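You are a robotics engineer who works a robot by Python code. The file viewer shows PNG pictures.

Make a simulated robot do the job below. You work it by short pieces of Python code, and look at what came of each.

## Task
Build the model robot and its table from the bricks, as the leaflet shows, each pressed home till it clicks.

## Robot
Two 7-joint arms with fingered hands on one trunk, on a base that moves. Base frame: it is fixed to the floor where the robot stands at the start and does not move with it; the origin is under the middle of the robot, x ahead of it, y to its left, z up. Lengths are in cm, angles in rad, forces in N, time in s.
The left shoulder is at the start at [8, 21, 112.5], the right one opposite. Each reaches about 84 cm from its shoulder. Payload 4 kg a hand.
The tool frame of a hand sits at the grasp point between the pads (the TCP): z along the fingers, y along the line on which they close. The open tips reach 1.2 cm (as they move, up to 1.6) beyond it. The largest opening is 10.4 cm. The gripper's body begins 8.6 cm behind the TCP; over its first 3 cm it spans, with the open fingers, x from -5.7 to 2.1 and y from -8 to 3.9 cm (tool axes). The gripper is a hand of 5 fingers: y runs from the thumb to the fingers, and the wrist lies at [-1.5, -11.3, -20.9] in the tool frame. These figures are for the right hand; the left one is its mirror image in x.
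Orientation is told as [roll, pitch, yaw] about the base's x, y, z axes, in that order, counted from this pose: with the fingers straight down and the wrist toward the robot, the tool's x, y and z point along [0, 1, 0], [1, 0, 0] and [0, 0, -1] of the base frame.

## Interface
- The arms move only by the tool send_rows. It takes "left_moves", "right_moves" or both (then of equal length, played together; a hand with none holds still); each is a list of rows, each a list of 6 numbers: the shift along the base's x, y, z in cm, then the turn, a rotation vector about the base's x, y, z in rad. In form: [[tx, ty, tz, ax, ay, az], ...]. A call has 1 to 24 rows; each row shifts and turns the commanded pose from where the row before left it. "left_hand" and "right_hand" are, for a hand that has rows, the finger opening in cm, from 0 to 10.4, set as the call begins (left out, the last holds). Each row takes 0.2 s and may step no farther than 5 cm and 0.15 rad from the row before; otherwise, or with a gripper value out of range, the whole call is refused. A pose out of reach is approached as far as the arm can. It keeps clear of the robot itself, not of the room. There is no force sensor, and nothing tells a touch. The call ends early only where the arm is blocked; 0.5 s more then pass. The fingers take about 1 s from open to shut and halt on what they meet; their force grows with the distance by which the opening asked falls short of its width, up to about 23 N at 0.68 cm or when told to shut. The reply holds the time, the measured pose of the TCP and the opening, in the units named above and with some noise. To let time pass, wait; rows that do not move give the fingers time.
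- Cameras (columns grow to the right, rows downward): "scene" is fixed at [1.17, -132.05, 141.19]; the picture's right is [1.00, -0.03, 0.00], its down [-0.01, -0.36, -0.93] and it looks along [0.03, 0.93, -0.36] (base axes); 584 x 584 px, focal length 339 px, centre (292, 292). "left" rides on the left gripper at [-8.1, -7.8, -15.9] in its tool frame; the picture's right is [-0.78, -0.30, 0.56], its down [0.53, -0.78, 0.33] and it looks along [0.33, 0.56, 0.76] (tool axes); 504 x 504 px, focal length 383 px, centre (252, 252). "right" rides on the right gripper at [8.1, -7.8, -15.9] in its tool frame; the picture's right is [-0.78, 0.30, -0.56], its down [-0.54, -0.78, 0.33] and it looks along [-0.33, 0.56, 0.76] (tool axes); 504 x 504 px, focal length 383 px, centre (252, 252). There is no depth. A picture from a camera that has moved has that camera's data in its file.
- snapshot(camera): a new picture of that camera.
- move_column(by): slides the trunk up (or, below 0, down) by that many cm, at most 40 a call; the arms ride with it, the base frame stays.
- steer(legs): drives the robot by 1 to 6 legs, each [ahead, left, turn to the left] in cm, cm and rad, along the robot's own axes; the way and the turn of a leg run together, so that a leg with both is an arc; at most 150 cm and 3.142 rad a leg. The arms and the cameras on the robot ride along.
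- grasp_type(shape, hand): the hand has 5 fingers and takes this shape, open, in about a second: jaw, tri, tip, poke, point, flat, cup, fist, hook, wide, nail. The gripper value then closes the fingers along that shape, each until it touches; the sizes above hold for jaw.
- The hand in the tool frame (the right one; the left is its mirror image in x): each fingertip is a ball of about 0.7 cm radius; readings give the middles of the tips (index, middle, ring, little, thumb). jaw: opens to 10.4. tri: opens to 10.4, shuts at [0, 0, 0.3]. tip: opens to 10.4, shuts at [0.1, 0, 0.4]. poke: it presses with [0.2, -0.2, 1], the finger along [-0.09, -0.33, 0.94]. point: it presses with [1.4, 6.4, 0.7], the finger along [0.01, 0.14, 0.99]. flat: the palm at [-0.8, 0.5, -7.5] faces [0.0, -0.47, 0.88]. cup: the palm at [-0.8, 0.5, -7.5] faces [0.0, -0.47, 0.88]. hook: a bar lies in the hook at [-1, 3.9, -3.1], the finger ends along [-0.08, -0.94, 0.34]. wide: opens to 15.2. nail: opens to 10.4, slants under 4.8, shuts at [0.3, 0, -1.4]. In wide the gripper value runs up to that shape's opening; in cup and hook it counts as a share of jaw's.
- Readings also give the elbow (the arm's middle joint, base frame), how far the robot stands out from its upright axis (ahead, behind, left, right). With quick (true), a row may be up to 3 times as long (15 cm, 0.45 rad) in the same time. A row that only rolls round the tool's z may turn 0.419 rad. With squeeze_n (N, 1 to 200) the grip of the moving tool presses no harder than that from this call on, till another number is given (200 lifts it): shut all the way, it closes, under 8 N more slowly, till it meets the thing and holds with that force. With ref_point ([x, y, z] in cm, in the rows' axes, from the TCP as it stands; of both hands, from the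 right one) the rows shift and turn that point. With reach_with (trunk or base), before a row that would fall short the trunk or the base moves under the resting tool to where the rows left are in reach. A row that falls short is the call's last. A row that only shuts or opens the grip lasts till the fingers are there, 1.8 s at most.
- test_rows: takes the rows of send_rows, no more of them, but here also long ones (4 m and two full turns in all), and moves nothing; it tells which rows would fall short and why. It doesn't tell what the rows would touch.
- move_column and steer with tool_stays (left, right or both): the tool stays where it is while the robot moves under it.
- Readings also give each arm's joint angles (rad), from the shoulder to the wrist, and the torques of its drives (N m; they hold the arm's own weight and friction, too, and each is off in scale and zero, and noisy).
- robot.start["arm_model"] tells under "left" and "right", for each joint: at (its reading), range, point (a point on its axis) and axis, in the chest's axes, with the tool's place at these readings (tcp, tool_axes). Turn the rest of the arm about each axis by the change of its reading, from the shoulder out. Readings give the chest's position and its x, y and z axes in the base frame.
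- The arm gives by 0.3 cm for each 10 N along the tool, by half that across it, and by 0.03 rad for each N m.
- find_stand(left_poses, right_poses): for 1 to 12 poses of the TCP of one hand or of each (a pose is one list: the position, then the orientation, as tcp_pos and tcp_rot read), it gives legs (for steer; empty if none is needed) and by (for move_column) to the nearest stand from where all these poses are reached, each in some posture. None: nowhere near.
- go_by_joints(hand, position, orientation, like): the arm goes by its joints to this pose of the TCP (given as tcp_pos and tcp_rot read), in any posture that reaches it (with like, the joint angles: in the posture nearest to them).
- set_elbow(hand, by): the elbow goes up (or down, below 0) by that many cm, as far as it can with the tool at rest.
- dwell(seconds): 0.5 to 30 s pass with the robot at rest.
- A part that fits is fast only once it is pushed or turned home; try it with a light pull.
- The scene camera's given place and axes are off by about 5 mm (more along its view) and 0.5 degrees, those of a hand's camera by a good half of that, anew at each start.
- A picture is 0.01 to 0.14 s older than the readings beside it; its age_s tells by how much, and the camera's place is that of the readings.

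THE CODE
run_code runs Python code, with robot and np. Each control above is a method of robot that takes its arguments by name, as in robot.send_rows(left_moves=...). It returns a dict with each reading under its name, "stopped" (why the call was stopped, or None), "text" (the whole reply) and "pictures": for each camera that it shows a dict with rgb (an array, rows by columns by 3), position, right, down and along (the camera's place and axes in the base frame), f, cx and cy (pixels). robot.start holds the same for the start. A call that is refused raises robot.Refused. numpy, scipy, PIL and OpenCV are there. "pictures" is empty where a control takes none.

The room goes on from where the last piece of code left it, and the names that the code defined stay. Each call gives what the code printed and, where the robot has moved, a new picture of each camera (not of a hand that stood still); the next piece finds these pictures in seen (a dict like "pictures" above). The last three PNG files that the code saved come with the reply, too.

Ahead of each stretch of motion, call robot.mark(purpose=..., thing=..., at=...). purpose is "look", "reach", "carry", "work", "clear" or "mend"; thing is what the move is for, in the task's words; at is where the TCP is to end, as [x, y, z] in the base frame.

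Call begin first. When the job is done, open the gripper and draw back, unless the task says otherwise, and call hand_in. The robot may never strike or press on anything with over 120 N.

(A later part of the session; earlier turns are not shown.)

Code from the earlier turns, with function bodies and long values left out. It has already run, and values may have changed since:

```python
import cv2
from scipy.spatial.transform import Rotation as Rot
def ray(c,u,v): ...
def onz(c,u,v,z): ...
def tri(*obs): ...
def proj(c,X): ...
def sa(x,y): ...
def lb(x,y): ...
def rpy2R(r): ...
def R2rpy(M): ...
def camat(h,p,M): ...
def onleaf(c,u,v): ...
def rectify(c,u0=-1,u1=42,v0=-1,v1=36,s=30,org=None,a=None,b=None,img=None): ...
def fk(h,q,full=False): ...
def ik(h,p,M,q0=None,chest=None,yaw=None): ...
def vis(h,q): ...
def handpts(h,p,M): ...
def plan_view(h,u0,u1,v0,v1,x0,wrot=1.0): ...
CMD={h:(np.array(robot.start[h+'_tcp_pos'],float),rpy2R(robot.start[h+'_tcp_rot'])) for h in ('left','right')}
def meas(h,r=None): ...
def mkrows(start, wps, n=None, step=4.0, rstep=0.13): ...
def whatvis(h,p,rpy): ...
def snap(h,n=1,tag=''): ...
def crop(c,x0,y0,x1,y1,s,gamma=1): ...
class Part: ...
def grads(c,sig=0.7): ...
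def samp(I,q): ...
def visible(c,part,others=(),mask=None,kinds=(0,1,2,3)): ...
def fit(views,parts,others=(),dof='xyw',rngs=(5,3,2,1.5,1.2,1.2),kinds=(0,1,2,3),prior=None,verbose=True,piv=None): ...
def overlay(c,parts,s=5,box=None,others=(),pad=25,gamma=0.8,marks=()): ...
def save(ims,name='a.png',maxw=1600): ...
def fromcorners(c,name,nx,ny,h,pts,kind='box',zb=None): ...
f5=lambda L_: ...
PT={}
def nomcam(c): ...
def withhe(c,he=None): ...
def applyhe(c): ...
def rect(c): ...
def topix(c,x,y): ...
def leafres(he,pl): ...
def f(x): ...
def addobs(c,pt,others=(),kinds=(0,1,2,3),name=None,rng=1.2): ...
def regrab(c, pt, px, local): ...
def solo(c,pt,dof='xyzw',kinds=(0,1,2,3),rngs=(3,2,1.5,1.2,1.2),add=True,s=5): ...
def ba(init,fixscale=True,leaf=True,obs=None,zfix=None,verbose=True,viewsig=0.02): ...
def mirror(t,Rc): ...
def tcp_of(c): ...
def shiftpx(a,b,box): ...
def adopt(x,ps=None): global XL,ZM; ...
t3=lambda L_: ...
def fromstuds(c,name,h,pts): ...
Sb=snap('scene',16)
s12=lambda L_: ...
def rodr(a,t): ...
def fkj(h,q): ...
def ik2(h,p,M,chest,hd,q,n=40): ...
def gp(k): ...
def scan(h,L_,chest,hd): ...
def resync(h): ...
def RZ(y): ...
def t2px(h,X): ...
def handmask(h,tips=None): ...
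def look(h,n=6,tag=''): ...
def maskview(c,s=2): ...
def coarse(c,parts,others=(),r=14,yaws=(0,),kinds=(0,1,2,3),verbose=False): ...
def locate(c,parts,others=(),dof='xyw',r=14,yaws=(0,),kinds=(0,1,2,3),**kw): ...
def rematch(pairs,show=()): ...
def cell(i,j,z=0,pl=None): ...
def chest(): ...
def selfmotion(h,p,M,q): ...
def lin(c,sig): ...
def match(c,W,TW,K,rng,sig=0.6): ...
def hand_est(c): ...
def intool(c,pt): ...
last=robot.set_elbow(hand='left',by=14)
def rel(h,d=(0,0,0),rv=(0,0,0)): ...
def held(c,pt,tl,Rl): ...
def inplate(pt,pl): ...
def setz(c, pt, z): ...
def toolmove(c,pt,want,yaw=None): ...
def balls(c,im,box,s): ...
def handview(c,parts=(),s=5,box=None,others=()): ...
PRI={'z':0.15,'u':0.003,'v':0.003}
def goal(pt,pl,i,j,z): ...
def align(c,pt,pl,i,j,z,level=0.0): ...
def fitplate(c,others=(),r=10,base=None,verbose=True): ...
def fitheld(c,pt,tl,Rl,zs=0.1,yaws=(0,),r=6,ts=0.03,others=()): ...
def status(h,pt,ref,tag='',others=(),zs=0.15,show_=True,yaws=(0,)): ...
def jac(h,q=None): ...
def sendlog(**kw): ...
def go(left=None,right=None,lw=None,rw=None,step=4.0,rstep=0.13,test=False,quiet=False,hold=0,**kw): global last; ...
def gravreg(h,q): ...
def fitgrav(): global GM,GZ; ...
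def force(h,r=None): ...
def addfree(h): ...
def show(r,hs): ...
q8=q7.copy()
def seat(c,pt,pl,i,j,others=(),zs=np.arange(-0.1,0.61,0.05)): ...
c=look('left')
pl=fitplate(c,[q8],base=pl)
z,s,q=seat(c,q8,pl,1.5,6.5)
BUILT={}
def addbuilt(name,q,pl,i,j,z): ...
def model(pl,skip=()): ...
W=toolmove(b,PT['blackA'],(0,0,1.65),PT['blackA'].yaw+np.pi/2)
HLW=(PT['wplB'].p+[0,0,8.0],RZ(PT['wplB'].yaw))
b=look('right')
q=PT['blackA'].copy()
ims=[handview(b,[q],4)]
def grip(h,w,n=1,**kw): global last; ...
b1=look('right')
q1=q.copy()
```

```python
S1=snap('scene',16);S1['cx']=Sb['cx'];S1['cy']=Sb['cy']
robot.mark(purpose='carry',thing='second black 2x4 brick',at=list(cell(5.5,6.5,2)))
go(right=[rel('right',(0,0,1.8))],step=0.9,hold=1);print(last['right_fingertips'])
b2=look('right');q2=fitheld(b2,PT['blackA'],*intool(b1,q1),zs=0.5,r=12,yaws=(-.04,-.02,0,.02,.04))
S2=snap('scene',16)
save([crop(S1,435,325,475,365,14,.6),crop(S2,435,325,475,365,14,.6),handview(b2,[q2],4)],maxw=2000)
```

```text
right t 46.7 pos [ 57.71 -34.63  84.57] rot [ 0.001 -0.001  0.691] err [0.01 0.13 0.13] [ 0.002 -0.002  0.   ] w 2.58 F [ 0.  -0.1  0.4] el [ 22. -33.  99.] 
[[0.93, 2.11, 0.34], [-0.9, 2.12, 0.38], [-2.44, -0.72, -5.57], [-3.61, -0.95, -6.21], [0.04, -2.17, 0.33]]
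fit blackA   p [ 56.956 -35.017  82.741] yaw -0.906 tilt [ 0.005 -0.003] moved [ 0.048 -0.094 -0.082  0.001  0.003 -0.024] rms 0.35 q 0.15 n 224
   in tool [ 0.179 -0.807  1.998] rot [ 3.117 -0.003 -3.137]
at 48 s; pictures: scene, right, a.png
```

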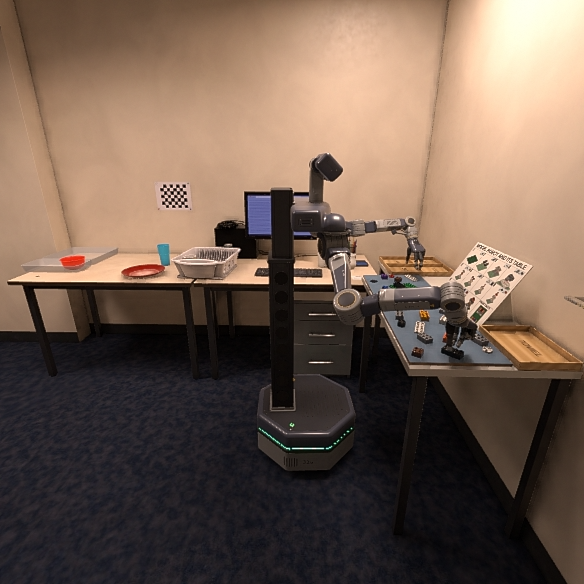

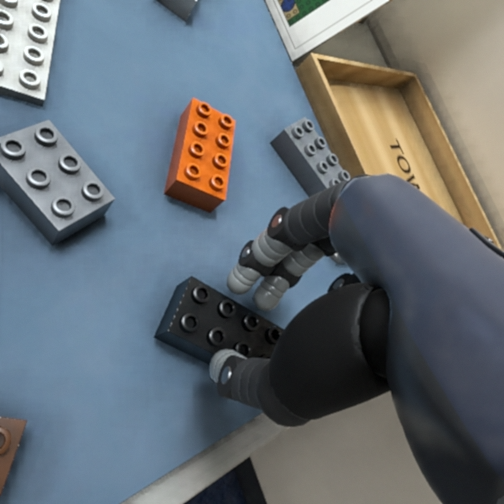

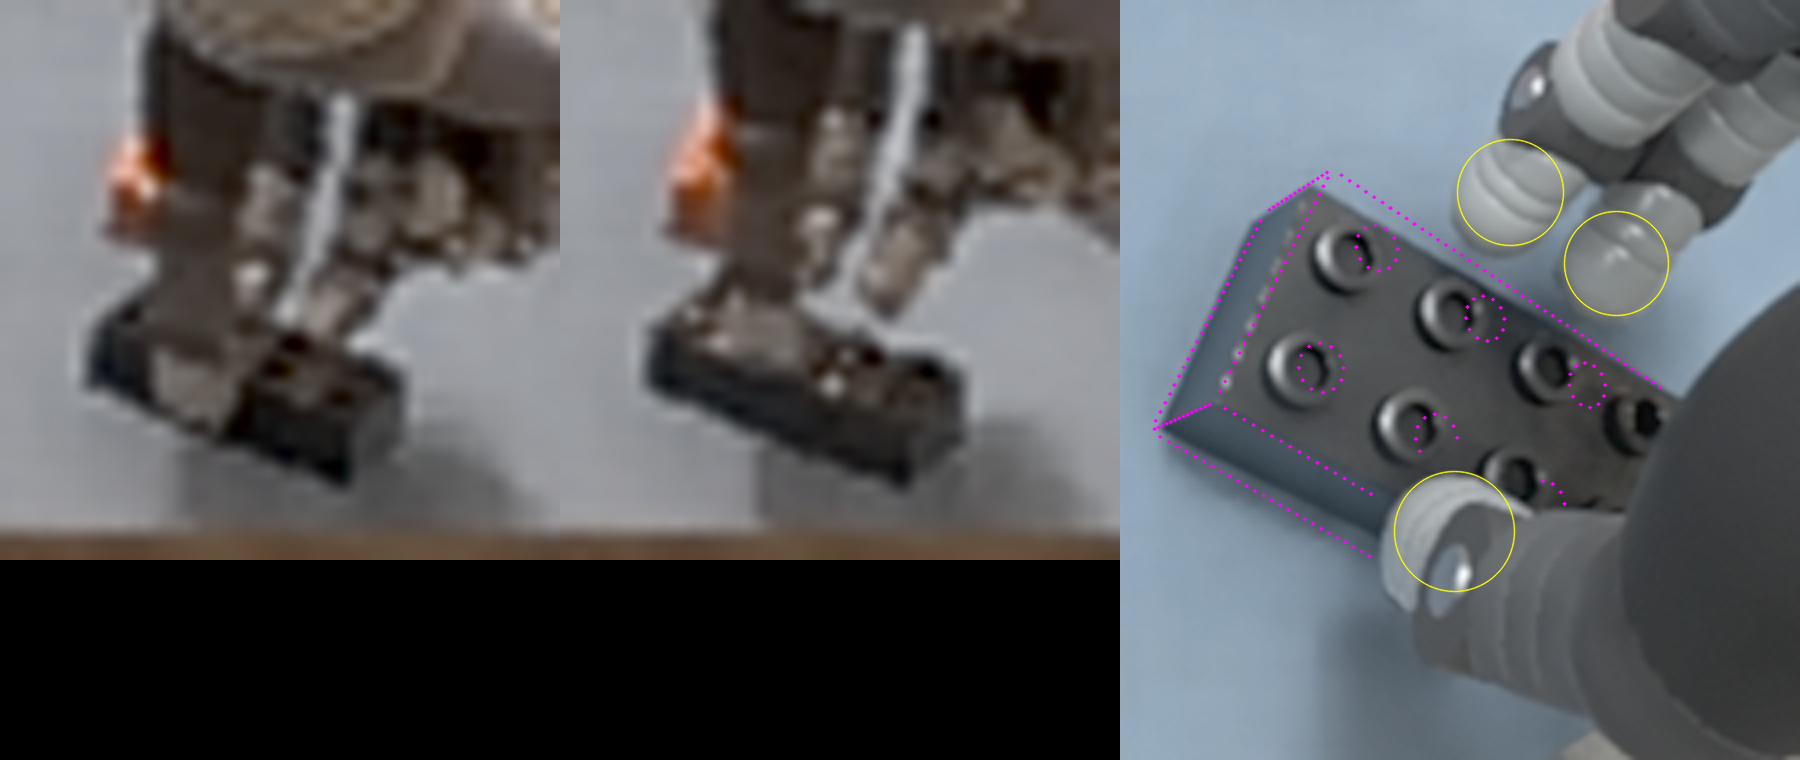

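```python
addfree('right')
q=PT['blackA'].copy();locate(b2,q,yaws=(-.03,0,.03));print(intool(b2,q)[0])
W=toolmove(b2,q,(0,0,1.3),q.yaw+np.pi/2);print(W[0]-CMD['right'][0])
robot.mark(purpose='mend',thing='second black 2x4 brick',at=list(W[0]))
go(right=[(np.r_[W[0][:2],CMD['right'][0][2]-0.2],W[1]),W],rw=4.0,step=0.8)
ims=[]
def peek(h,q,s=4):
    c=look(h,3);q=q.copy();locate(c,q,r=8,yaws=(-.03,0,.03),verbose=False);print('   in tool',intool(c,q)[0],'cam z',tcp_of(c)[0][2].round(2),'tips',c['tips'][[0,1,4]].tolist());ims.append(handview(c,[],s));return c,q
peek('right',q)
grip('right',3.15);peek('right',q)
save(ims)
```

```text
fit blackA   p [ 57.666 -34.848  81.301] yaw -0.848 tilt [0. 0.] moved [ 0.024 -0.006  0.006] rms 0.25 q 0.39 n 241
[-0.146 -0.157  3.439]
[-0.024 -0.2   -2.14 ]
right t 49.5 pos [ 57.78 -34.94  82.46] rot [-0.002  0.004  0.724] err [0.11 0.02 0.16] [-0.    -0.001  0.   ] w 3.6 F [-0.3  0.3 -0. ] el [ 23. -33.  98.] 
   in tool [-0.025  0.002  1.271] cam z 82.57 tips [[0.92, 2.56, 0.47], [-0.94, 2.68, 0.47], [-0.06, -2.79, 0.27]]
right t 51.2 pos [ 57.73 -34.87  82.72] rot [-0.007  0.005  0.72 ] err [0.06 0.09 0.42] [-0.005 -0.004 -0.004] w 3.0 F [0.1 0.1 4. ] el [ 23. -33.  98.] 
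   tips [[0.85, 2.11, 0.39], [-0.88, 2.28, 0.32], [0.04, -2.11, 0.27]]
   in tool [-0.021 -0.081  1.534] cam z 82.83 tips [[0.85, 2.11, 0.39], [-0.88, 2.28, 0.32], [0.04, -2.11, 0.27]]
at 51 s; pictures: scene, right, a.png
```

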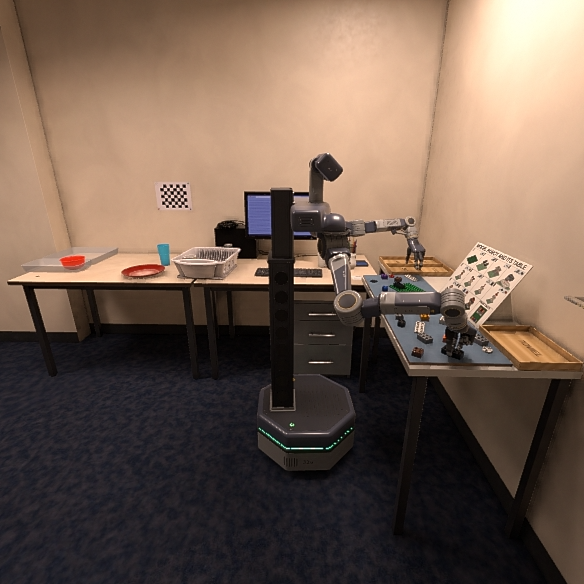

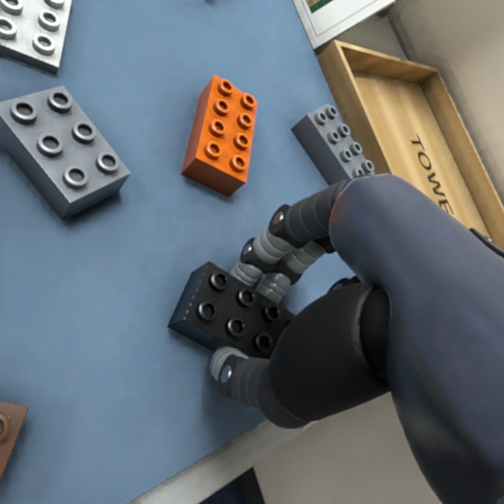

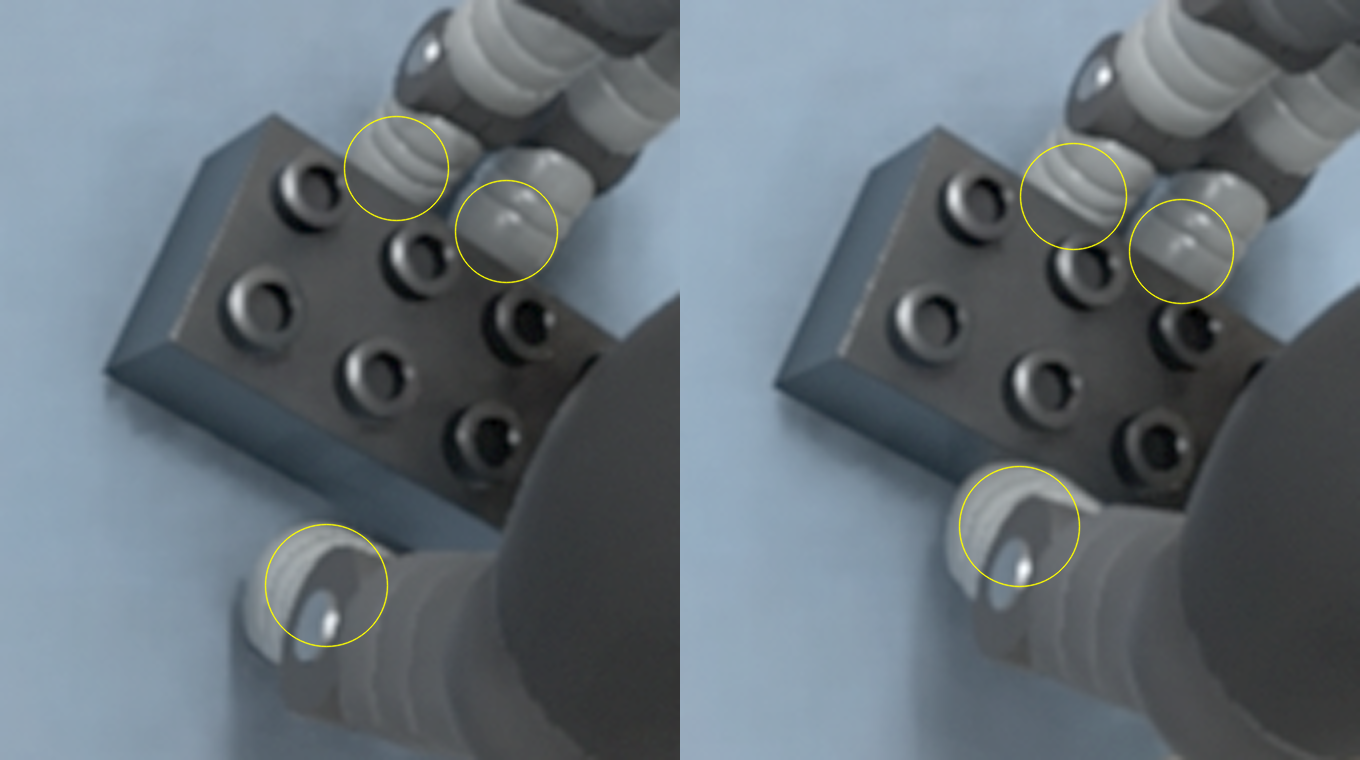

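```python
ims=[]
grip('right',2.65);c,q1=peek('right',q)
go(right=[rel('right',(0,0,1.8))],step=0.9,hold=1);print(last['right_fingertips'])
b2=look('right');ims.append(handview(b2,[],4));save(ims)
```

```text
right t 54.1 pos [ 57.74 -34.86  82.71] rot [-0.005  0.005  0.72 ] err [0.07 0.1  0.41] [-0.003 -0.002 -0.004] w 2.87 F [ 0.4 -0.3  3.9] el [ 22. -33.  98.] 
   tips [[0.98, 1.92, 0.39], [-0.88, 2.06, 0.23], [0.02, -2.02, 0.22]]
   in tool [ 0.003 -0.123  1.451] cam z 82.75 tips [[0.98, 1.92, 0.39], [-0.88, 2.06, 0.23], [0.02, -2.02, 0.22]]
right t 55.7 pos [ 57.76 -34.72  84.17] rot [-0.005  0.007  0.72 ] err [0.09 0.24 0.07] [-0.004 -0.001 -0.004] w 2.46 F [ 0.  -0.2 -0.3] el [ 23. -33.  99.] 
[[0.86, 2.04, 0.44], [-0.85, 1.97, 0.42], [-2.45, -0.69, -5.72], [-3.64, -0.86, -6.21], [0.02, -2.02, 0.31]]
at 56 s; pictures: scene, right, a.png
```

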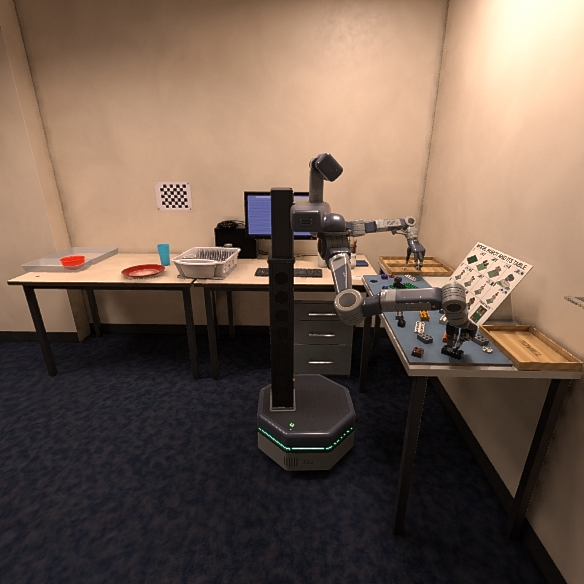

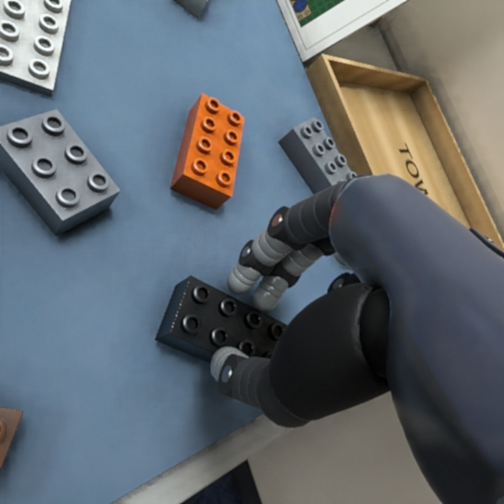

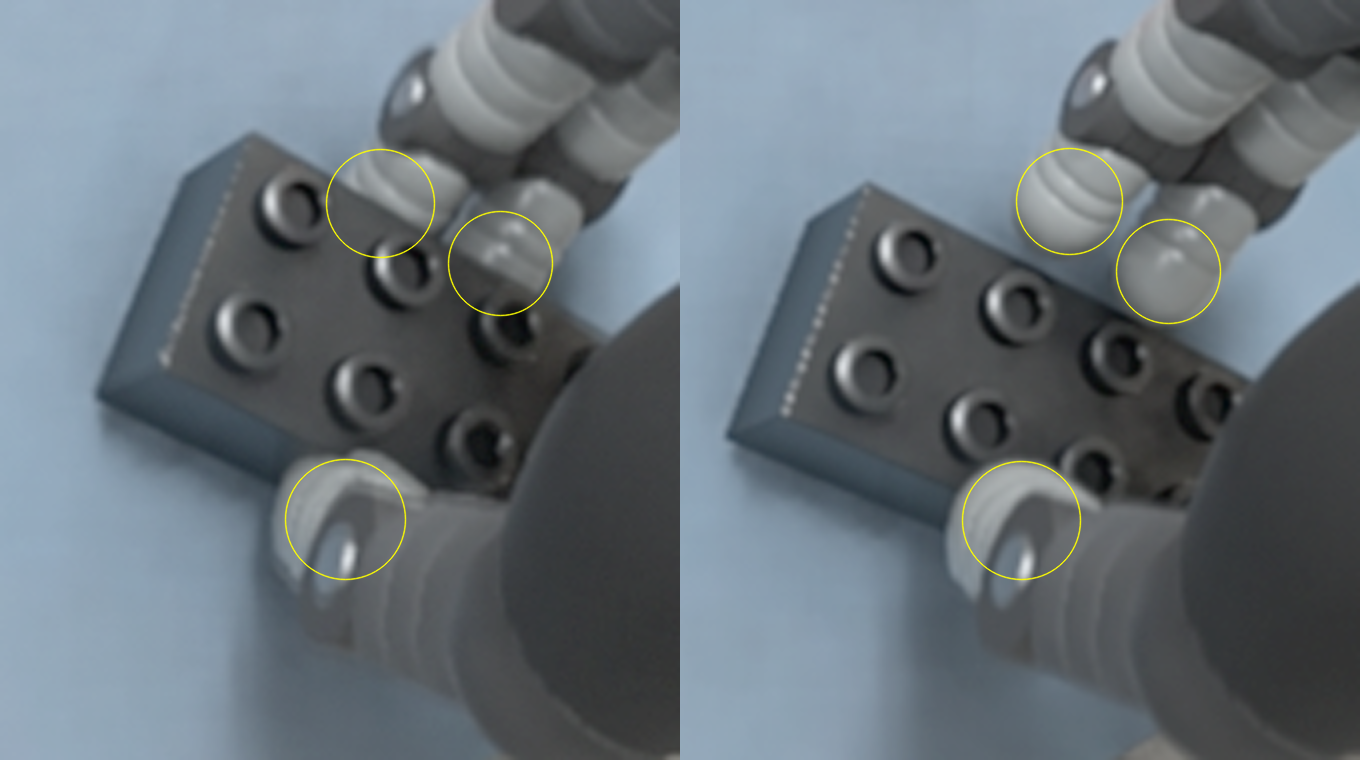

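```python
addfree('right')
q=PT['blackA'].copy();locate(b2,q,yaws=(-.06,-.03,0,.03,.06,.09));print(intool(b2,q)[0])
W=toolmove(b2,q,(0,0,1.3),q.yaw+np.pi/2);print(W[0]-CMD['right'][0])
go(right=[(np.r_[W[0][:2],CMD['right'][0][2]-0.1],W[1]),W],rw=4.2,step=0.8,squeeze_n=6)
ims=[]
grip('right',0,squeeze_n=6)
cs=[look('right',1) for i in range(3)];b1=cs[-1];q1=q.copy();locate(b1,q1,r=10,yaws=np.arange(-.12,.13,.03));print(intool(b1,q1)[0],[np.round(c['position'],2).tolist() for c in cs]);ims.append(handview(b1,[],4))
go(right=[rel('right',(0,0,1.8))],step=0.9,hold=1);print(last['right_fingertips'])
b2=look('right');ims.append(handview(b2,[],4));save(ims)
```

```text
fit blackA   p [ 57.522 -34.991  81.301] yaw -0.759 tilt [0. 0.] moved [0.102 0.042 0.035] rms 0.29 q 0.35 n 227
[-0.007 -0.233  2.918]
[-0.173 -0.177 -1.617]
right t 59.0 pos [ 57.48 -34.94  82.73] rot [0.006 0.    0.813] err [-0.02  0.2   0.24] [ 0.002  0.002 -0.001] w 4.14 F [-0.2  0.2  0.1] el [ 23. -33.  98.] 
right t 60.1 pos [ 57.58 -34.87  83.08] rot [ 0.003 -0.003  0.813] err [0.08 0.27 0.59] [ 0.002 -0.002 -0.001] w 1.6 F [1.9 1.3 6.5] el [ 23. -33.  98.] 
   tips [[0.98, 1.53, 0.51], [-0.78, 1.8, 0.53], [0.0, -2.23, 0.5]]
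fit blackA   p [ 57.484 -35.125  81.301] yaw -0.667 tilt [0. 0.] moved [0.016 0.002 0.001] rms 0.32 q 0.30 n 190
[-0.081 -0.376  2.009] [[46.66, -35.11, 98.92], [46.67, -35.1, 98.92], [46.67, -35.09, 98.92]]
right t 61.4 pos [ 57.38 -35.    84.43] rot [ 0.002 -0.002  0.812] err [-0.12  0.14  0.14] [ 0.001 -0.002 -0.002] w 1.75 F [-0.5 -0.1  0.2] el [ 23. -33.  99.] 
[[0.93, 1.4, 0.41], [-0.88, 1.62, 0.4], [-2.43, -0.7, -6.37], [-3.58, -0.68, -6.8], [0.08, -2.11, 0.37]]
at 62 s; pictures: scene, right, a.png
```

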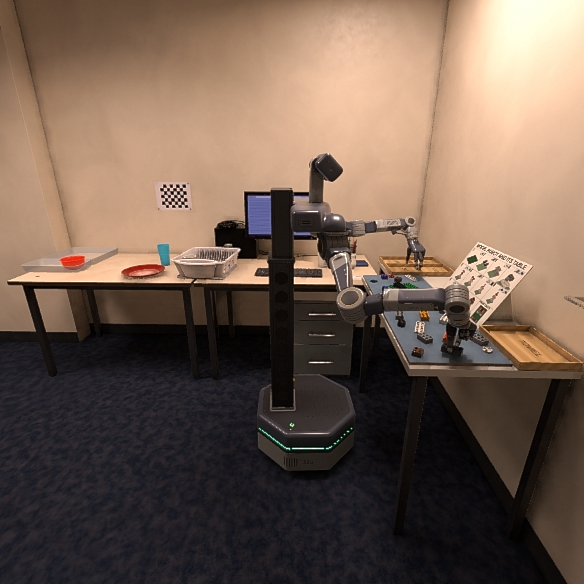

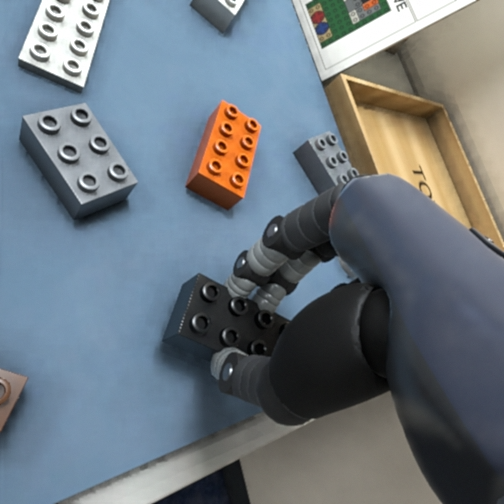

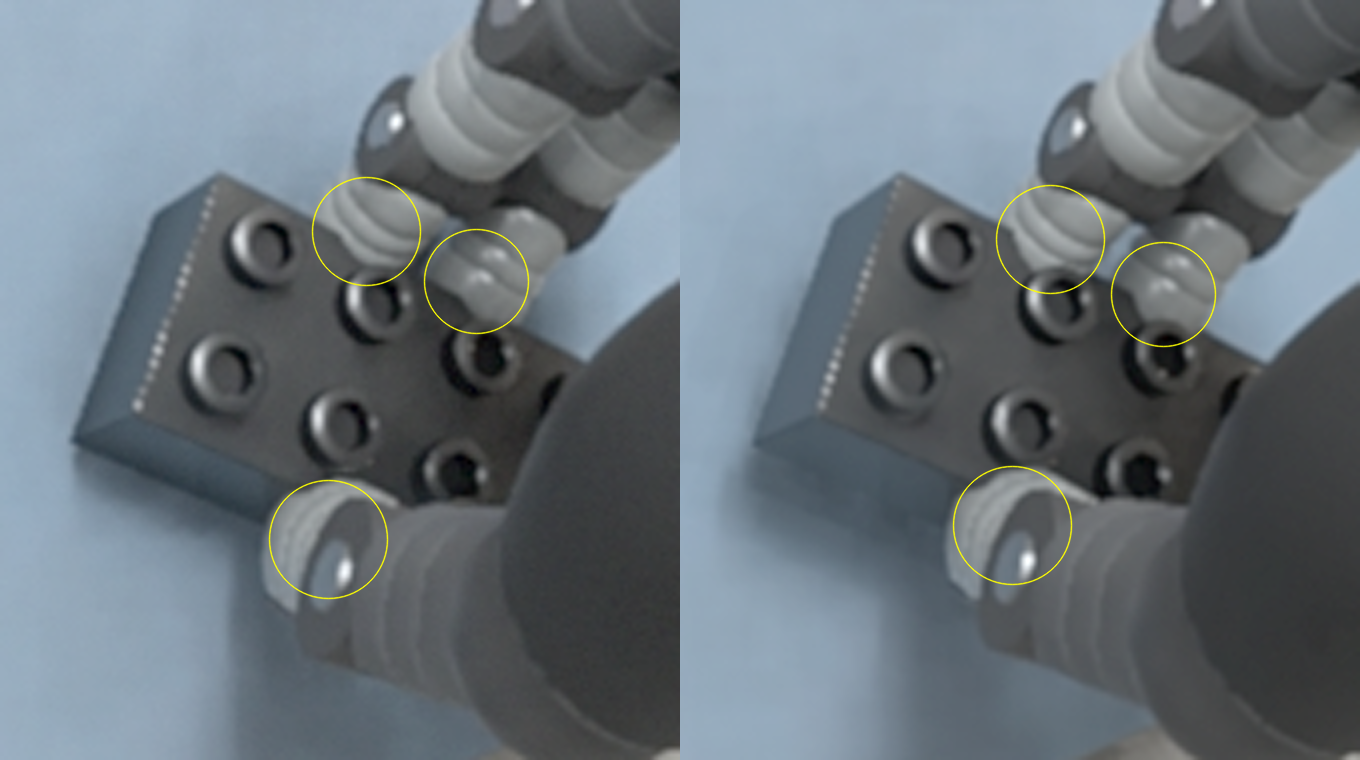

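```python
q2=fitheld(b2,PT['blackA'],np.array([-.08,-.37,1.9]),intool(b1,q1)[1],zs=0.2,r=8,yaws=(-.04,-.02,0,.02,.04))
def hoverpose(c,q,i,j,z,tyaw):
    """command that puts the held part at the cell, with the hand's yaw near tyaw"""
    h=c['h'];p,M=tcp_of(c);t,Rl=intool(c,q);pl=PT['plate'];N=RZ(tyaw);y=Rot.from_matrix(pl.R.T@N@Rl).as_euler('zyx')[0];N=RZ(tyaw-((y+np.pi/4)%(np.pi/2)-np.pi/4))
    return (cell(i,j,z)-N@t+(CMD[h][0]-hand_est(c)[0]),N)
H=hoverpose(b2,q2,5.5,6.5,1.1,0.28);print(H[0],R2rpy(H[1]))
p0=CMD['right'][0]
robot.mark(purpose='carry',thing='second black 2x4 brick',at=list(H[0]))
wp=[(p0+[0.3,3,3.5],RZ(0.8)),(H[0]+[-0.5,-7,4.0],RZ(0.25)),(H[0]+[0,-1.5,2.5],H[1]),H]
go(right=wp,test=True)
go(right=wp,step=4.0)
b3=look('right');a3=look('left')
q3=fitheld(b3,PT['blackA'],*intool(b2,q2),zs=0.2,r=8,yaws=(-.04,-.02,0,.02,.04));pl=fitplate(b3,[q3]+model(PT['plate']));print(inplate(q3,pl))
save([overlay(b3,[q3,pl]+model(pl),3)],'a.png');save(crop(a3,270,0,504,170,7,.6),'b.png',2000)
```

```text
fit blackA   p [ 57.159 -35.377  82.541] yaw -0.678 tilt [-0.003  0.009] moved [ 0.04  -0.015 -0.031 -0.006 -0.007 -0.008] rms 0.24 q 0.34 n 181
   in tool [-0.105 -0.425  1.931] rot [-3.06   0.012 -3.137]
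[67.944 32.372 84.765] [0.    0.    0.199]
20 every row is in reach
right fingertips at the last pose, as now bent (base frame): [[69.1, 33.6, 84.6], [69.7, 31.9, 84.6], [67.8, 29.9, 91.5], [68.1, 28.7, 92.0], [65.9, 32.0, 84.7]]
right t 67.0 pos [67.86 32.36 85.06] rot [0.002 0.002 0.203] err [-0.08 -0.01  0.29] [0.002 0.002 0.004] w 1.75 F [ 0.5 -0.1 -0.7] el [ 48.  -0. 103.] 
fit blackA   p [67.478 32.141 83.086] yaw -1.287 tilt [0.009 0.018] moved [ 0.028  0.001 -0.037 -0.006  0.006  0.001] rms 0.25 q 0.31 n 185
   in tool [-0.17  -0.383  1.967] rot [-3.059  0.016 -3.13 ]
fit plate    p [64.96  28.234 81.218] yaw 1.850 tilt [ 0.    -0.001] moved [ 0.006 -0.002 -0.009  0.     0.    -0.   ] rms 0.26 q 0.41 n 552
{'i': np.float64(5.686), 'j': np.float64(6.414), 'z': np.float64(1.266), 'yaw': np.float64(0.004), 'tilt': array([ 0.016, -0.014])}
at 68 s; pictures: scene, right, a.png, b.png
```

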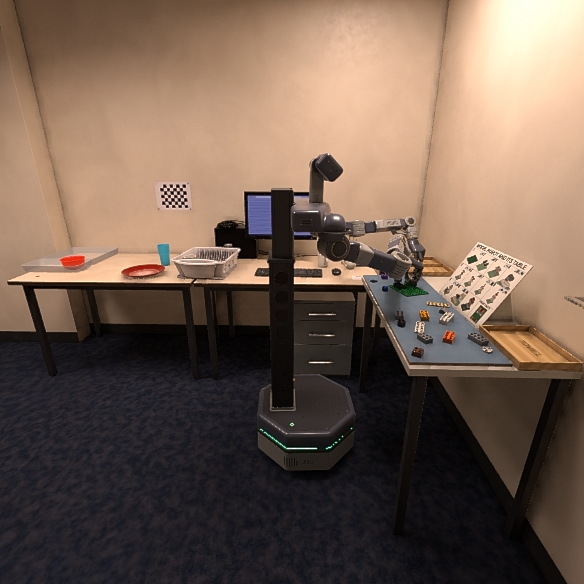

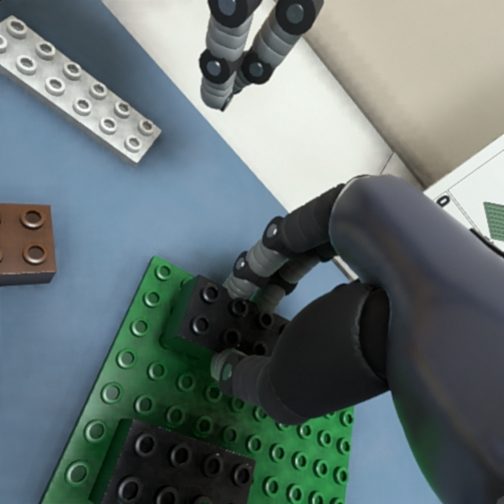

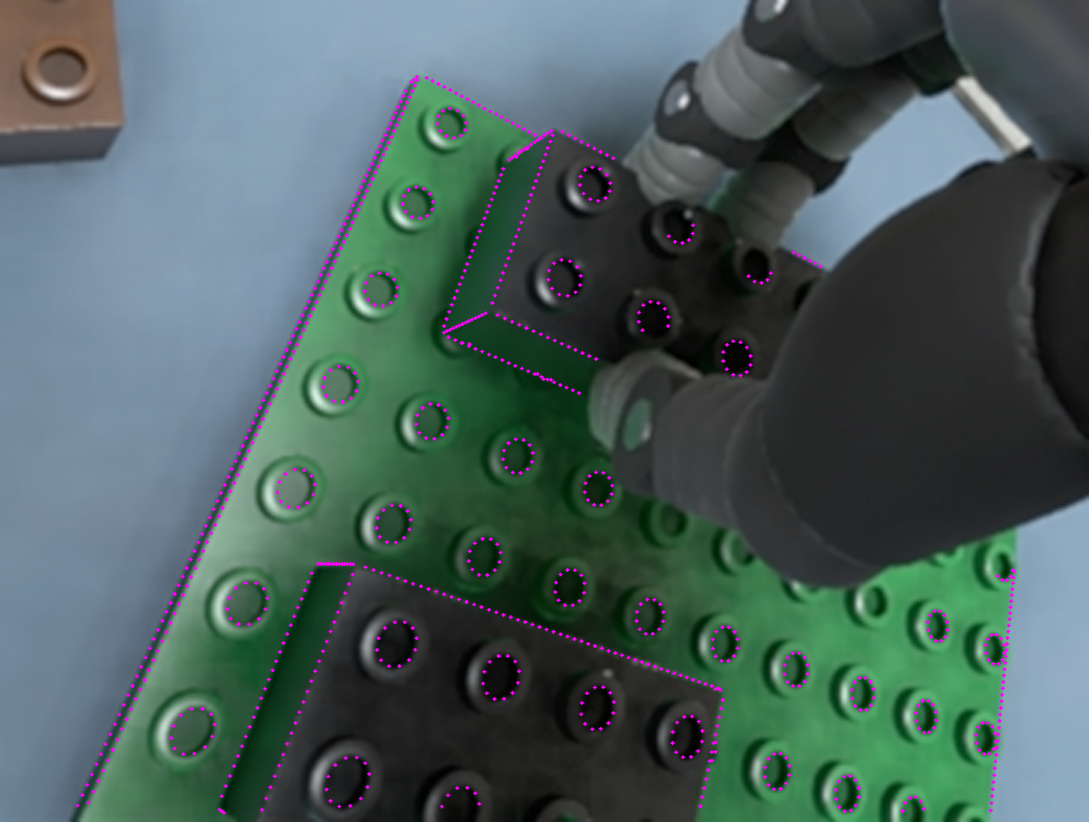

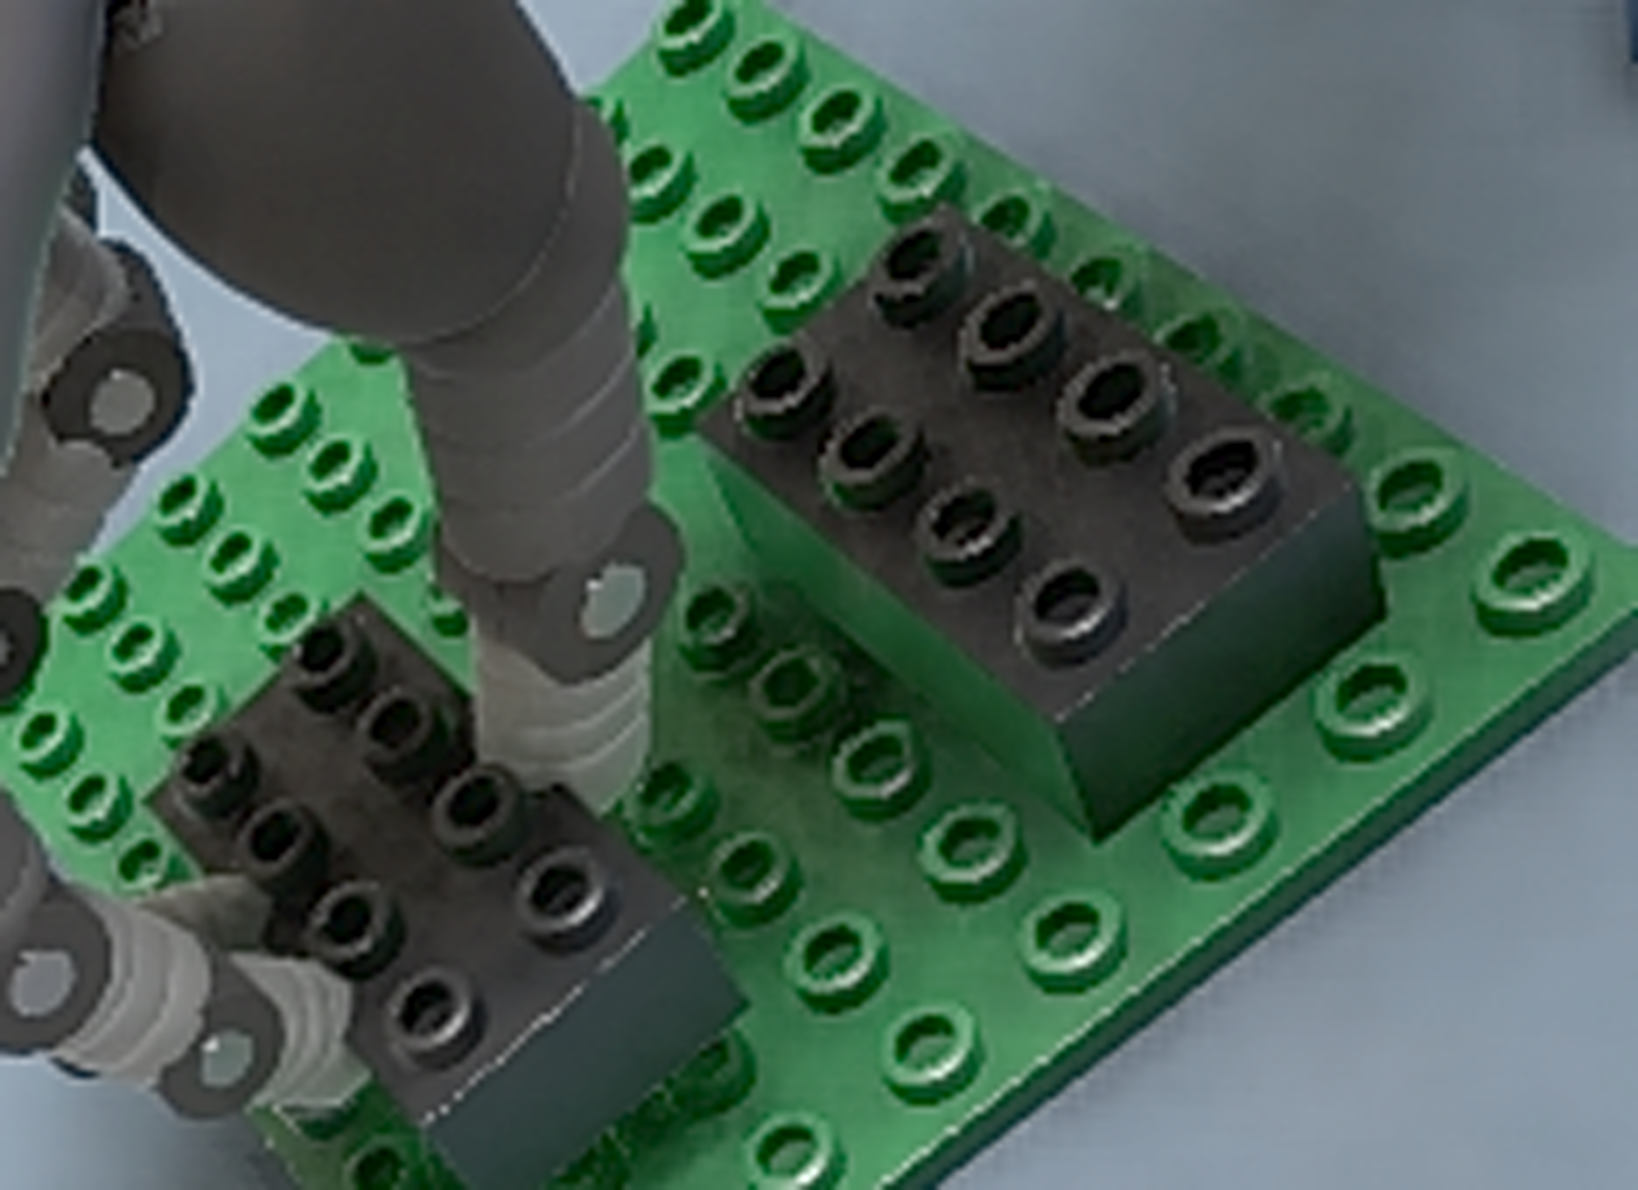

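```python
def recam(c,pl,ref):
    """copy of the picture whose camera is moved so that the fitted plate pl becomes ref"""
    D=ref.R@pl.R.T;k=dict(c);k['position']=ref.p+D@(np.array(c['position'])-pl.p)
    for n in ('right','down','along'): k[n]=D@np.array(c[n])
    return k
def othermask(c,r=1.25):
    """mask the other hand's fingers and palm in this picture"""
    o='left' if c['h']=='right' else 'right';p,M=meas(o);sx=1 if o=='right' else -1;tips=np.array(last[o+'_fingertips']);m=c['mask'].copy()
    ch=[[(tips[0],.85),(tips[0]+[0,1.6,-1.6],1.0),(tips[0]*[1,.5,1]+[0,3.4,-4.2],1.2),((sx*1,2.5,-9),1.6)],[(tips[1],.85),(tips[1]+[0,1.6,-1.6],1.0),(tips[1]*[1,.5,1]+[0,3.4,-4.2],1.2),((-sx*1,2.5,-9),1.6)],
        [(tips[4],1.0),(tips[4]+[0,-1.2,-2],1.2),(tips[4]*[1,.5,1]+[0,-2.6,-5.5],2.1),((0,-4.5,-10),2.8)],[((-sx*1.5,0,-8),3.6),((-sx*1.5,-11,-20),4.5)]]
    for L_ in ch:
        for (a_,ra),(b_,rb) in zip(L_,L_[1:]):
            for t in np.linspace(0,1,8):
                X=p+M@(np.array(a_)*(1-t)+np.array(b_)*t);z=(X-c['position'])@c['along']
                if z>3: u=proj(c,X);cv2.circle(m,(int(u[0]),int(u[1])),int(383*(ra*(1-t)+rb*t)/z*1.15),1,-1)
    return m
a3['mask']=othermask(a3)
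mod=model(PT['plate']);pa3=fitplate(a3,[q3]+mod);k3=recam(a3,pa3,pl)
qs=q3.copy();fit([b3,k3],qs,dof='xyzuvw',rngs=(3,2,1.5,1.2,1.2));print(inplate(qs,pl),intool(b3,qs)[0])
save([overlay(k3,[qs]+model(pl),5,(270,0,504,190)),crop(b3,185,20,305,130,6,.6)],'a.png',2000)
```

```text
fit plate    p [65.233 28.216 81.22 ] yaw 1.849 tilt [ 0.    -0.001] moved [-0.009 -0.012 -0.025  0.001  0.    -0.001] rms 0.20 q 0.54 n 763
fit blackA   p [67.421 32.183 83.108] yaw -1.279 tilt [0.03 0.01] moved [-0.018  0.025  0.022  0.009  0.02   0.008] rms 0.27 q 0.34 n 410
{'i': np.float64(5.658), 'j': np.float64(6.449), 'z': np.float64(1.288), 'yaw': np.float64(0.013), 'tilt': array([ 0.002, -0.031])} [-0.118 -0.431  1.945]
at 68 s; pictures: a.png
```

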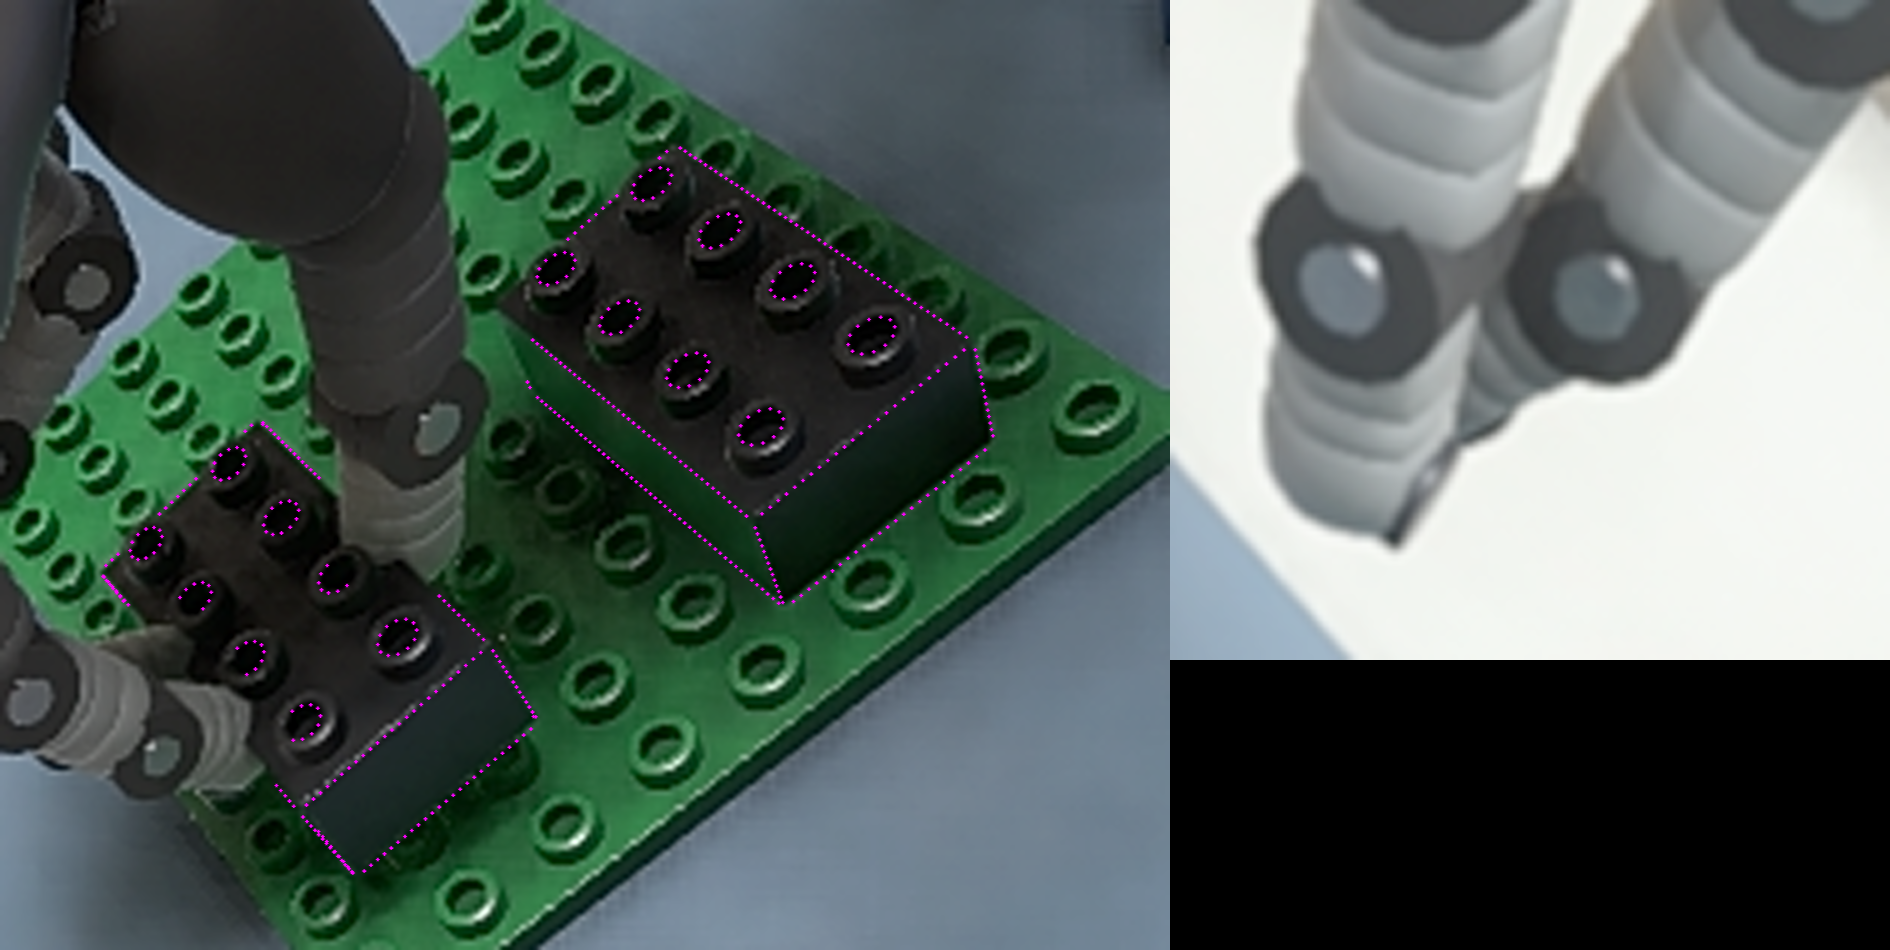

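```python
def both(h,pt,ref,base=None,stereo=True,yaws=(0,),zs=0.12,n=5,r=6,ts=0.03,verbose=False):
    """held part and plate from the holding hand's picture (and the other hand's, if it sees them)"""
    c=look(h,n);mod=model(PT['plate']);q=held(c,pt,*ref);pl=fitmodel(c,[q],verbose=verbose);mod=model(pl)
    coarse(c,q,mod,r,yaws);pr={'z':zs,'u':ts,'v':ts};fit(c,q,mod,dof='xyzuvw',prior=pr,rngs=(2,1.8,1.5,1.2,1.2),verbose=True);k=None
    print('   mono  ',fmt(inplate(q,pl)),'in tool',intool(c,q)[0])
    if stereo:
        o=look('left' if h=='right' else 'right',n);o['mask']=othermask(o);po=fitmodel(o,[q],verbose=verbose);k=recam(o,po,pl)
        fit([c,k],q,mod,dof='xyzuvw',prior={'u':ts,'v':ts},rngs=(2.4,2,1.5,1.2,1.2),verbose=True);print('   stereo',fmt(inplate(q,pl)),'in tool',intool(c,q)[0])
    return c,q,pl,k
def fmt(d): return 'i %.3f j %.3f z %.3f yaw %.3f tilt %s'%(d['i'],d['j'],d['z'],d['yaw'],d['tilt'])
def fitmodel(c,others=(),r=10,verbose=True,yaws=(0,),skip=()):
    pl=PT['plate'].copy();ps=[pl]+model(pl,skip);coarse(c,ps,others,r,yaws)
    fit(c,ps,others,dof='xyzuvw',kinds=(0,1,2),prior=PRI,rngs=(2.4,2,1.5),verbose=False);fit(c,ps,others,dof='xyzuvw',prior=PRI,rngs=(1.5,1.2,1.2),verbose=verbose);return pl
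PT['plate'].p=np.array([65.1,28.25,81.23]);addfree('right')
W=align(b3,qs,pl,5.5,6.5,0.62);print(W[0]-CMD['right'][0])
go(right=[W],step=0.4)
b4,q4,pl,k4=both('right',PT['blackA'],intool(b3,qs),verbose=True)
save([handview(b4,[q4],4),overlay(k4,[q4],5)],'a.png',2000)
```

```text
[-0.264  0.003 -0.668]
right t 70.7 pos [67.68 32.66 84.34] rot [0.    0.003 0.186] err [-0.    0.28  0.24] [-0.001  0.003 -0.001] w 1.7 F [-0.4 -0.3  0.4] el [ 48.   0. 103.] 
fit plate    p [64.884 28.277 81.178] yaw 1.850 tilt [-0.    -0.001] moved [-0.001 -0.001 -0.002  0.001 -0.     0.   ] rms 0.26 q 0.40 n 750
fit blackA   p [67.101 32.33  82.355] yaw -1.299 tilt [0.029 0.01 ] moved [ 0.032 -0.03  -0.006  0.001 -0.003 -0.006] rms 0.29 q 0.27 n 179
   mono   i 5.531 j 6.553 z 0.573 yaw -0.008 tilt [ 0.003 -0.031] in tool [-0.119 -0.471  1.951]
fit plate    p [65.23  28.205 81.212] yaw 1.849 tilt [-0.001 -0.001] moved [-0.003  0.001 -0.005  0.001 -0.    -0.   ] rms 0.22 q 0.49 n 939
fit blackA   p [67.106 32.33  82.353] yaw -1.296 tilt [0.029 0.008] moved [ 0.005 -0.003 -0.002  0.002 -0.     0.003] rms 0.27 q 0.37 n 399
   stereo i 5.534 j 6.552 z 0.570 yaw -0.004 tilt [ 0.001 -0.03 ] in tool [-0.119 -0.466  1.953]
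at 72 s; pictures: scene, right, a.png
```

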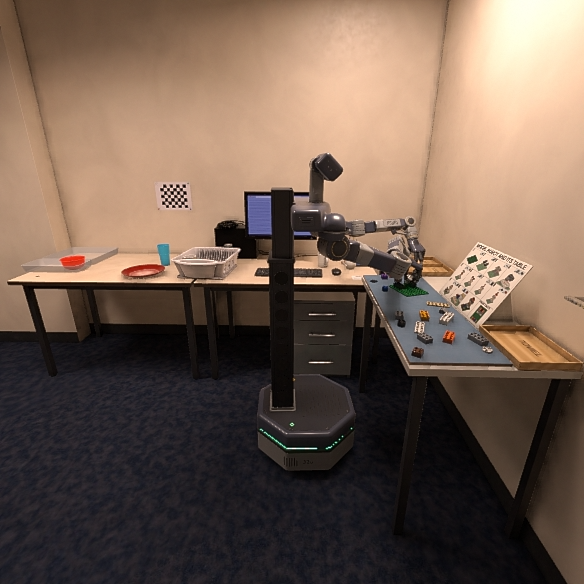

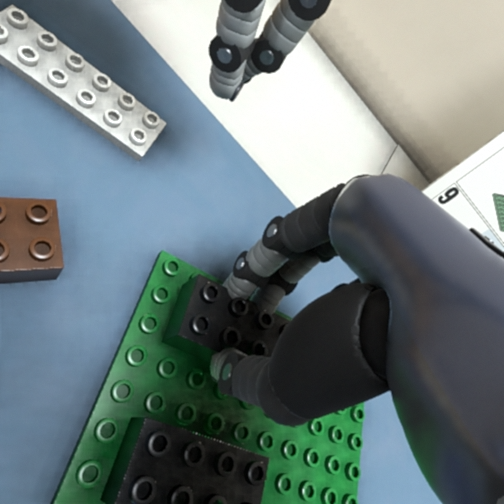

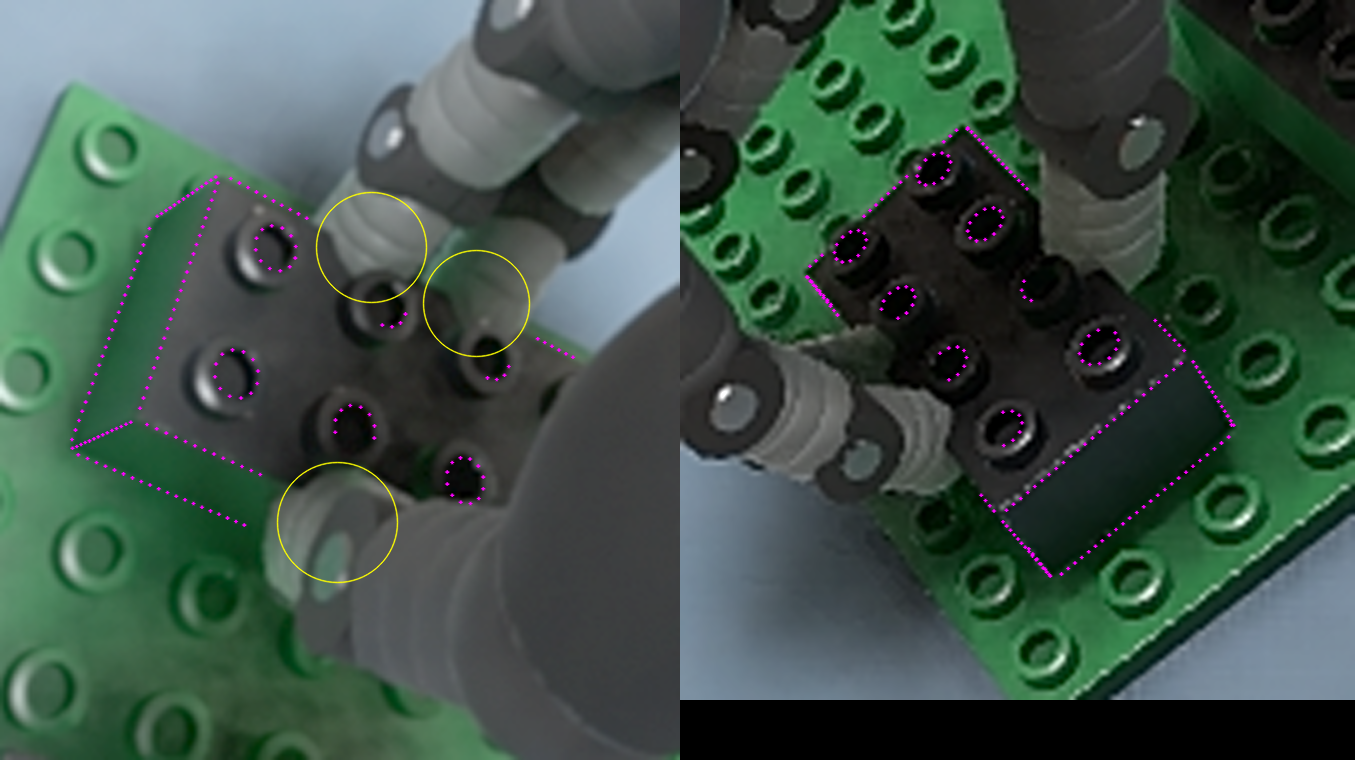

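```python
W=align(b4,q4,pl,5.5,6.5,0.15);print(W[0]-CMD['right'][0])
robot.mark(purpose='work',thing='second black 2x4 brick',at=list(W[0]))
go(right=[(np.r_[W[0][:2],CMD['right'][0][2]-0.05],W[1]),W],step=0.4)
b5,q5,pl,k5=both('right',PT['blackA'],intool(b4,q4),verbose=True)
```

```text
[-0.031 -0.093 -0.421]
right t 72.9 pos [67.88 32.4  84.19] rot [0.001 0.001 0.189] err [0.23 0.12 0.51] [ 0.001  0.001 -0.002] w 1.83 F [2.  0.2 4.9] el [ 47.  -0. 103.] 
fit plate    p [65.239 28.293 81.325] yaw 1.834 tilt [ 0.001 -0.   ] moved [-0.002  0.     0.004  0.     0.001 -0.   ] rms 0.27 q 0.39 n 773
fit blackA   p [67.346 32.253 82.441] yaw -1.314 tilt [0.026 0.006] moved [ 0.038 -0.055 -0.032 -0.001  0.002 -0.019] rms 0.27 q 0.30 n 187
   mono   i 5.416 j 6.547 z 0.517 yaw -0.006 tilt [-0.001 -0.026] in tool [-0.096 -0.543  1.985]
fit plate    p [65.251 28.256 81.235] yaw 1.835 tilt [-0.001 -0.001] moved [-0.004 -0.001 -0.009  0.001 -0.    -0.   ] rms 0.21 q 0.50 n 971
fit blackA   p [67.369 32.223 82.324] yaw -1.331 tilt [0.021 0.007] moved [ 0.014 -0.026 -0.117 -0.002 -0.005 -0.017] rms 0.36 q 0.23 n 414
   stereo i 5.425 j 6.525 z 0.400 yaw -0.024 tilt [ 0.002 -0.022] in tool [-0.13  -0.526  2.103]
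at 74 s; pictures: scene
```

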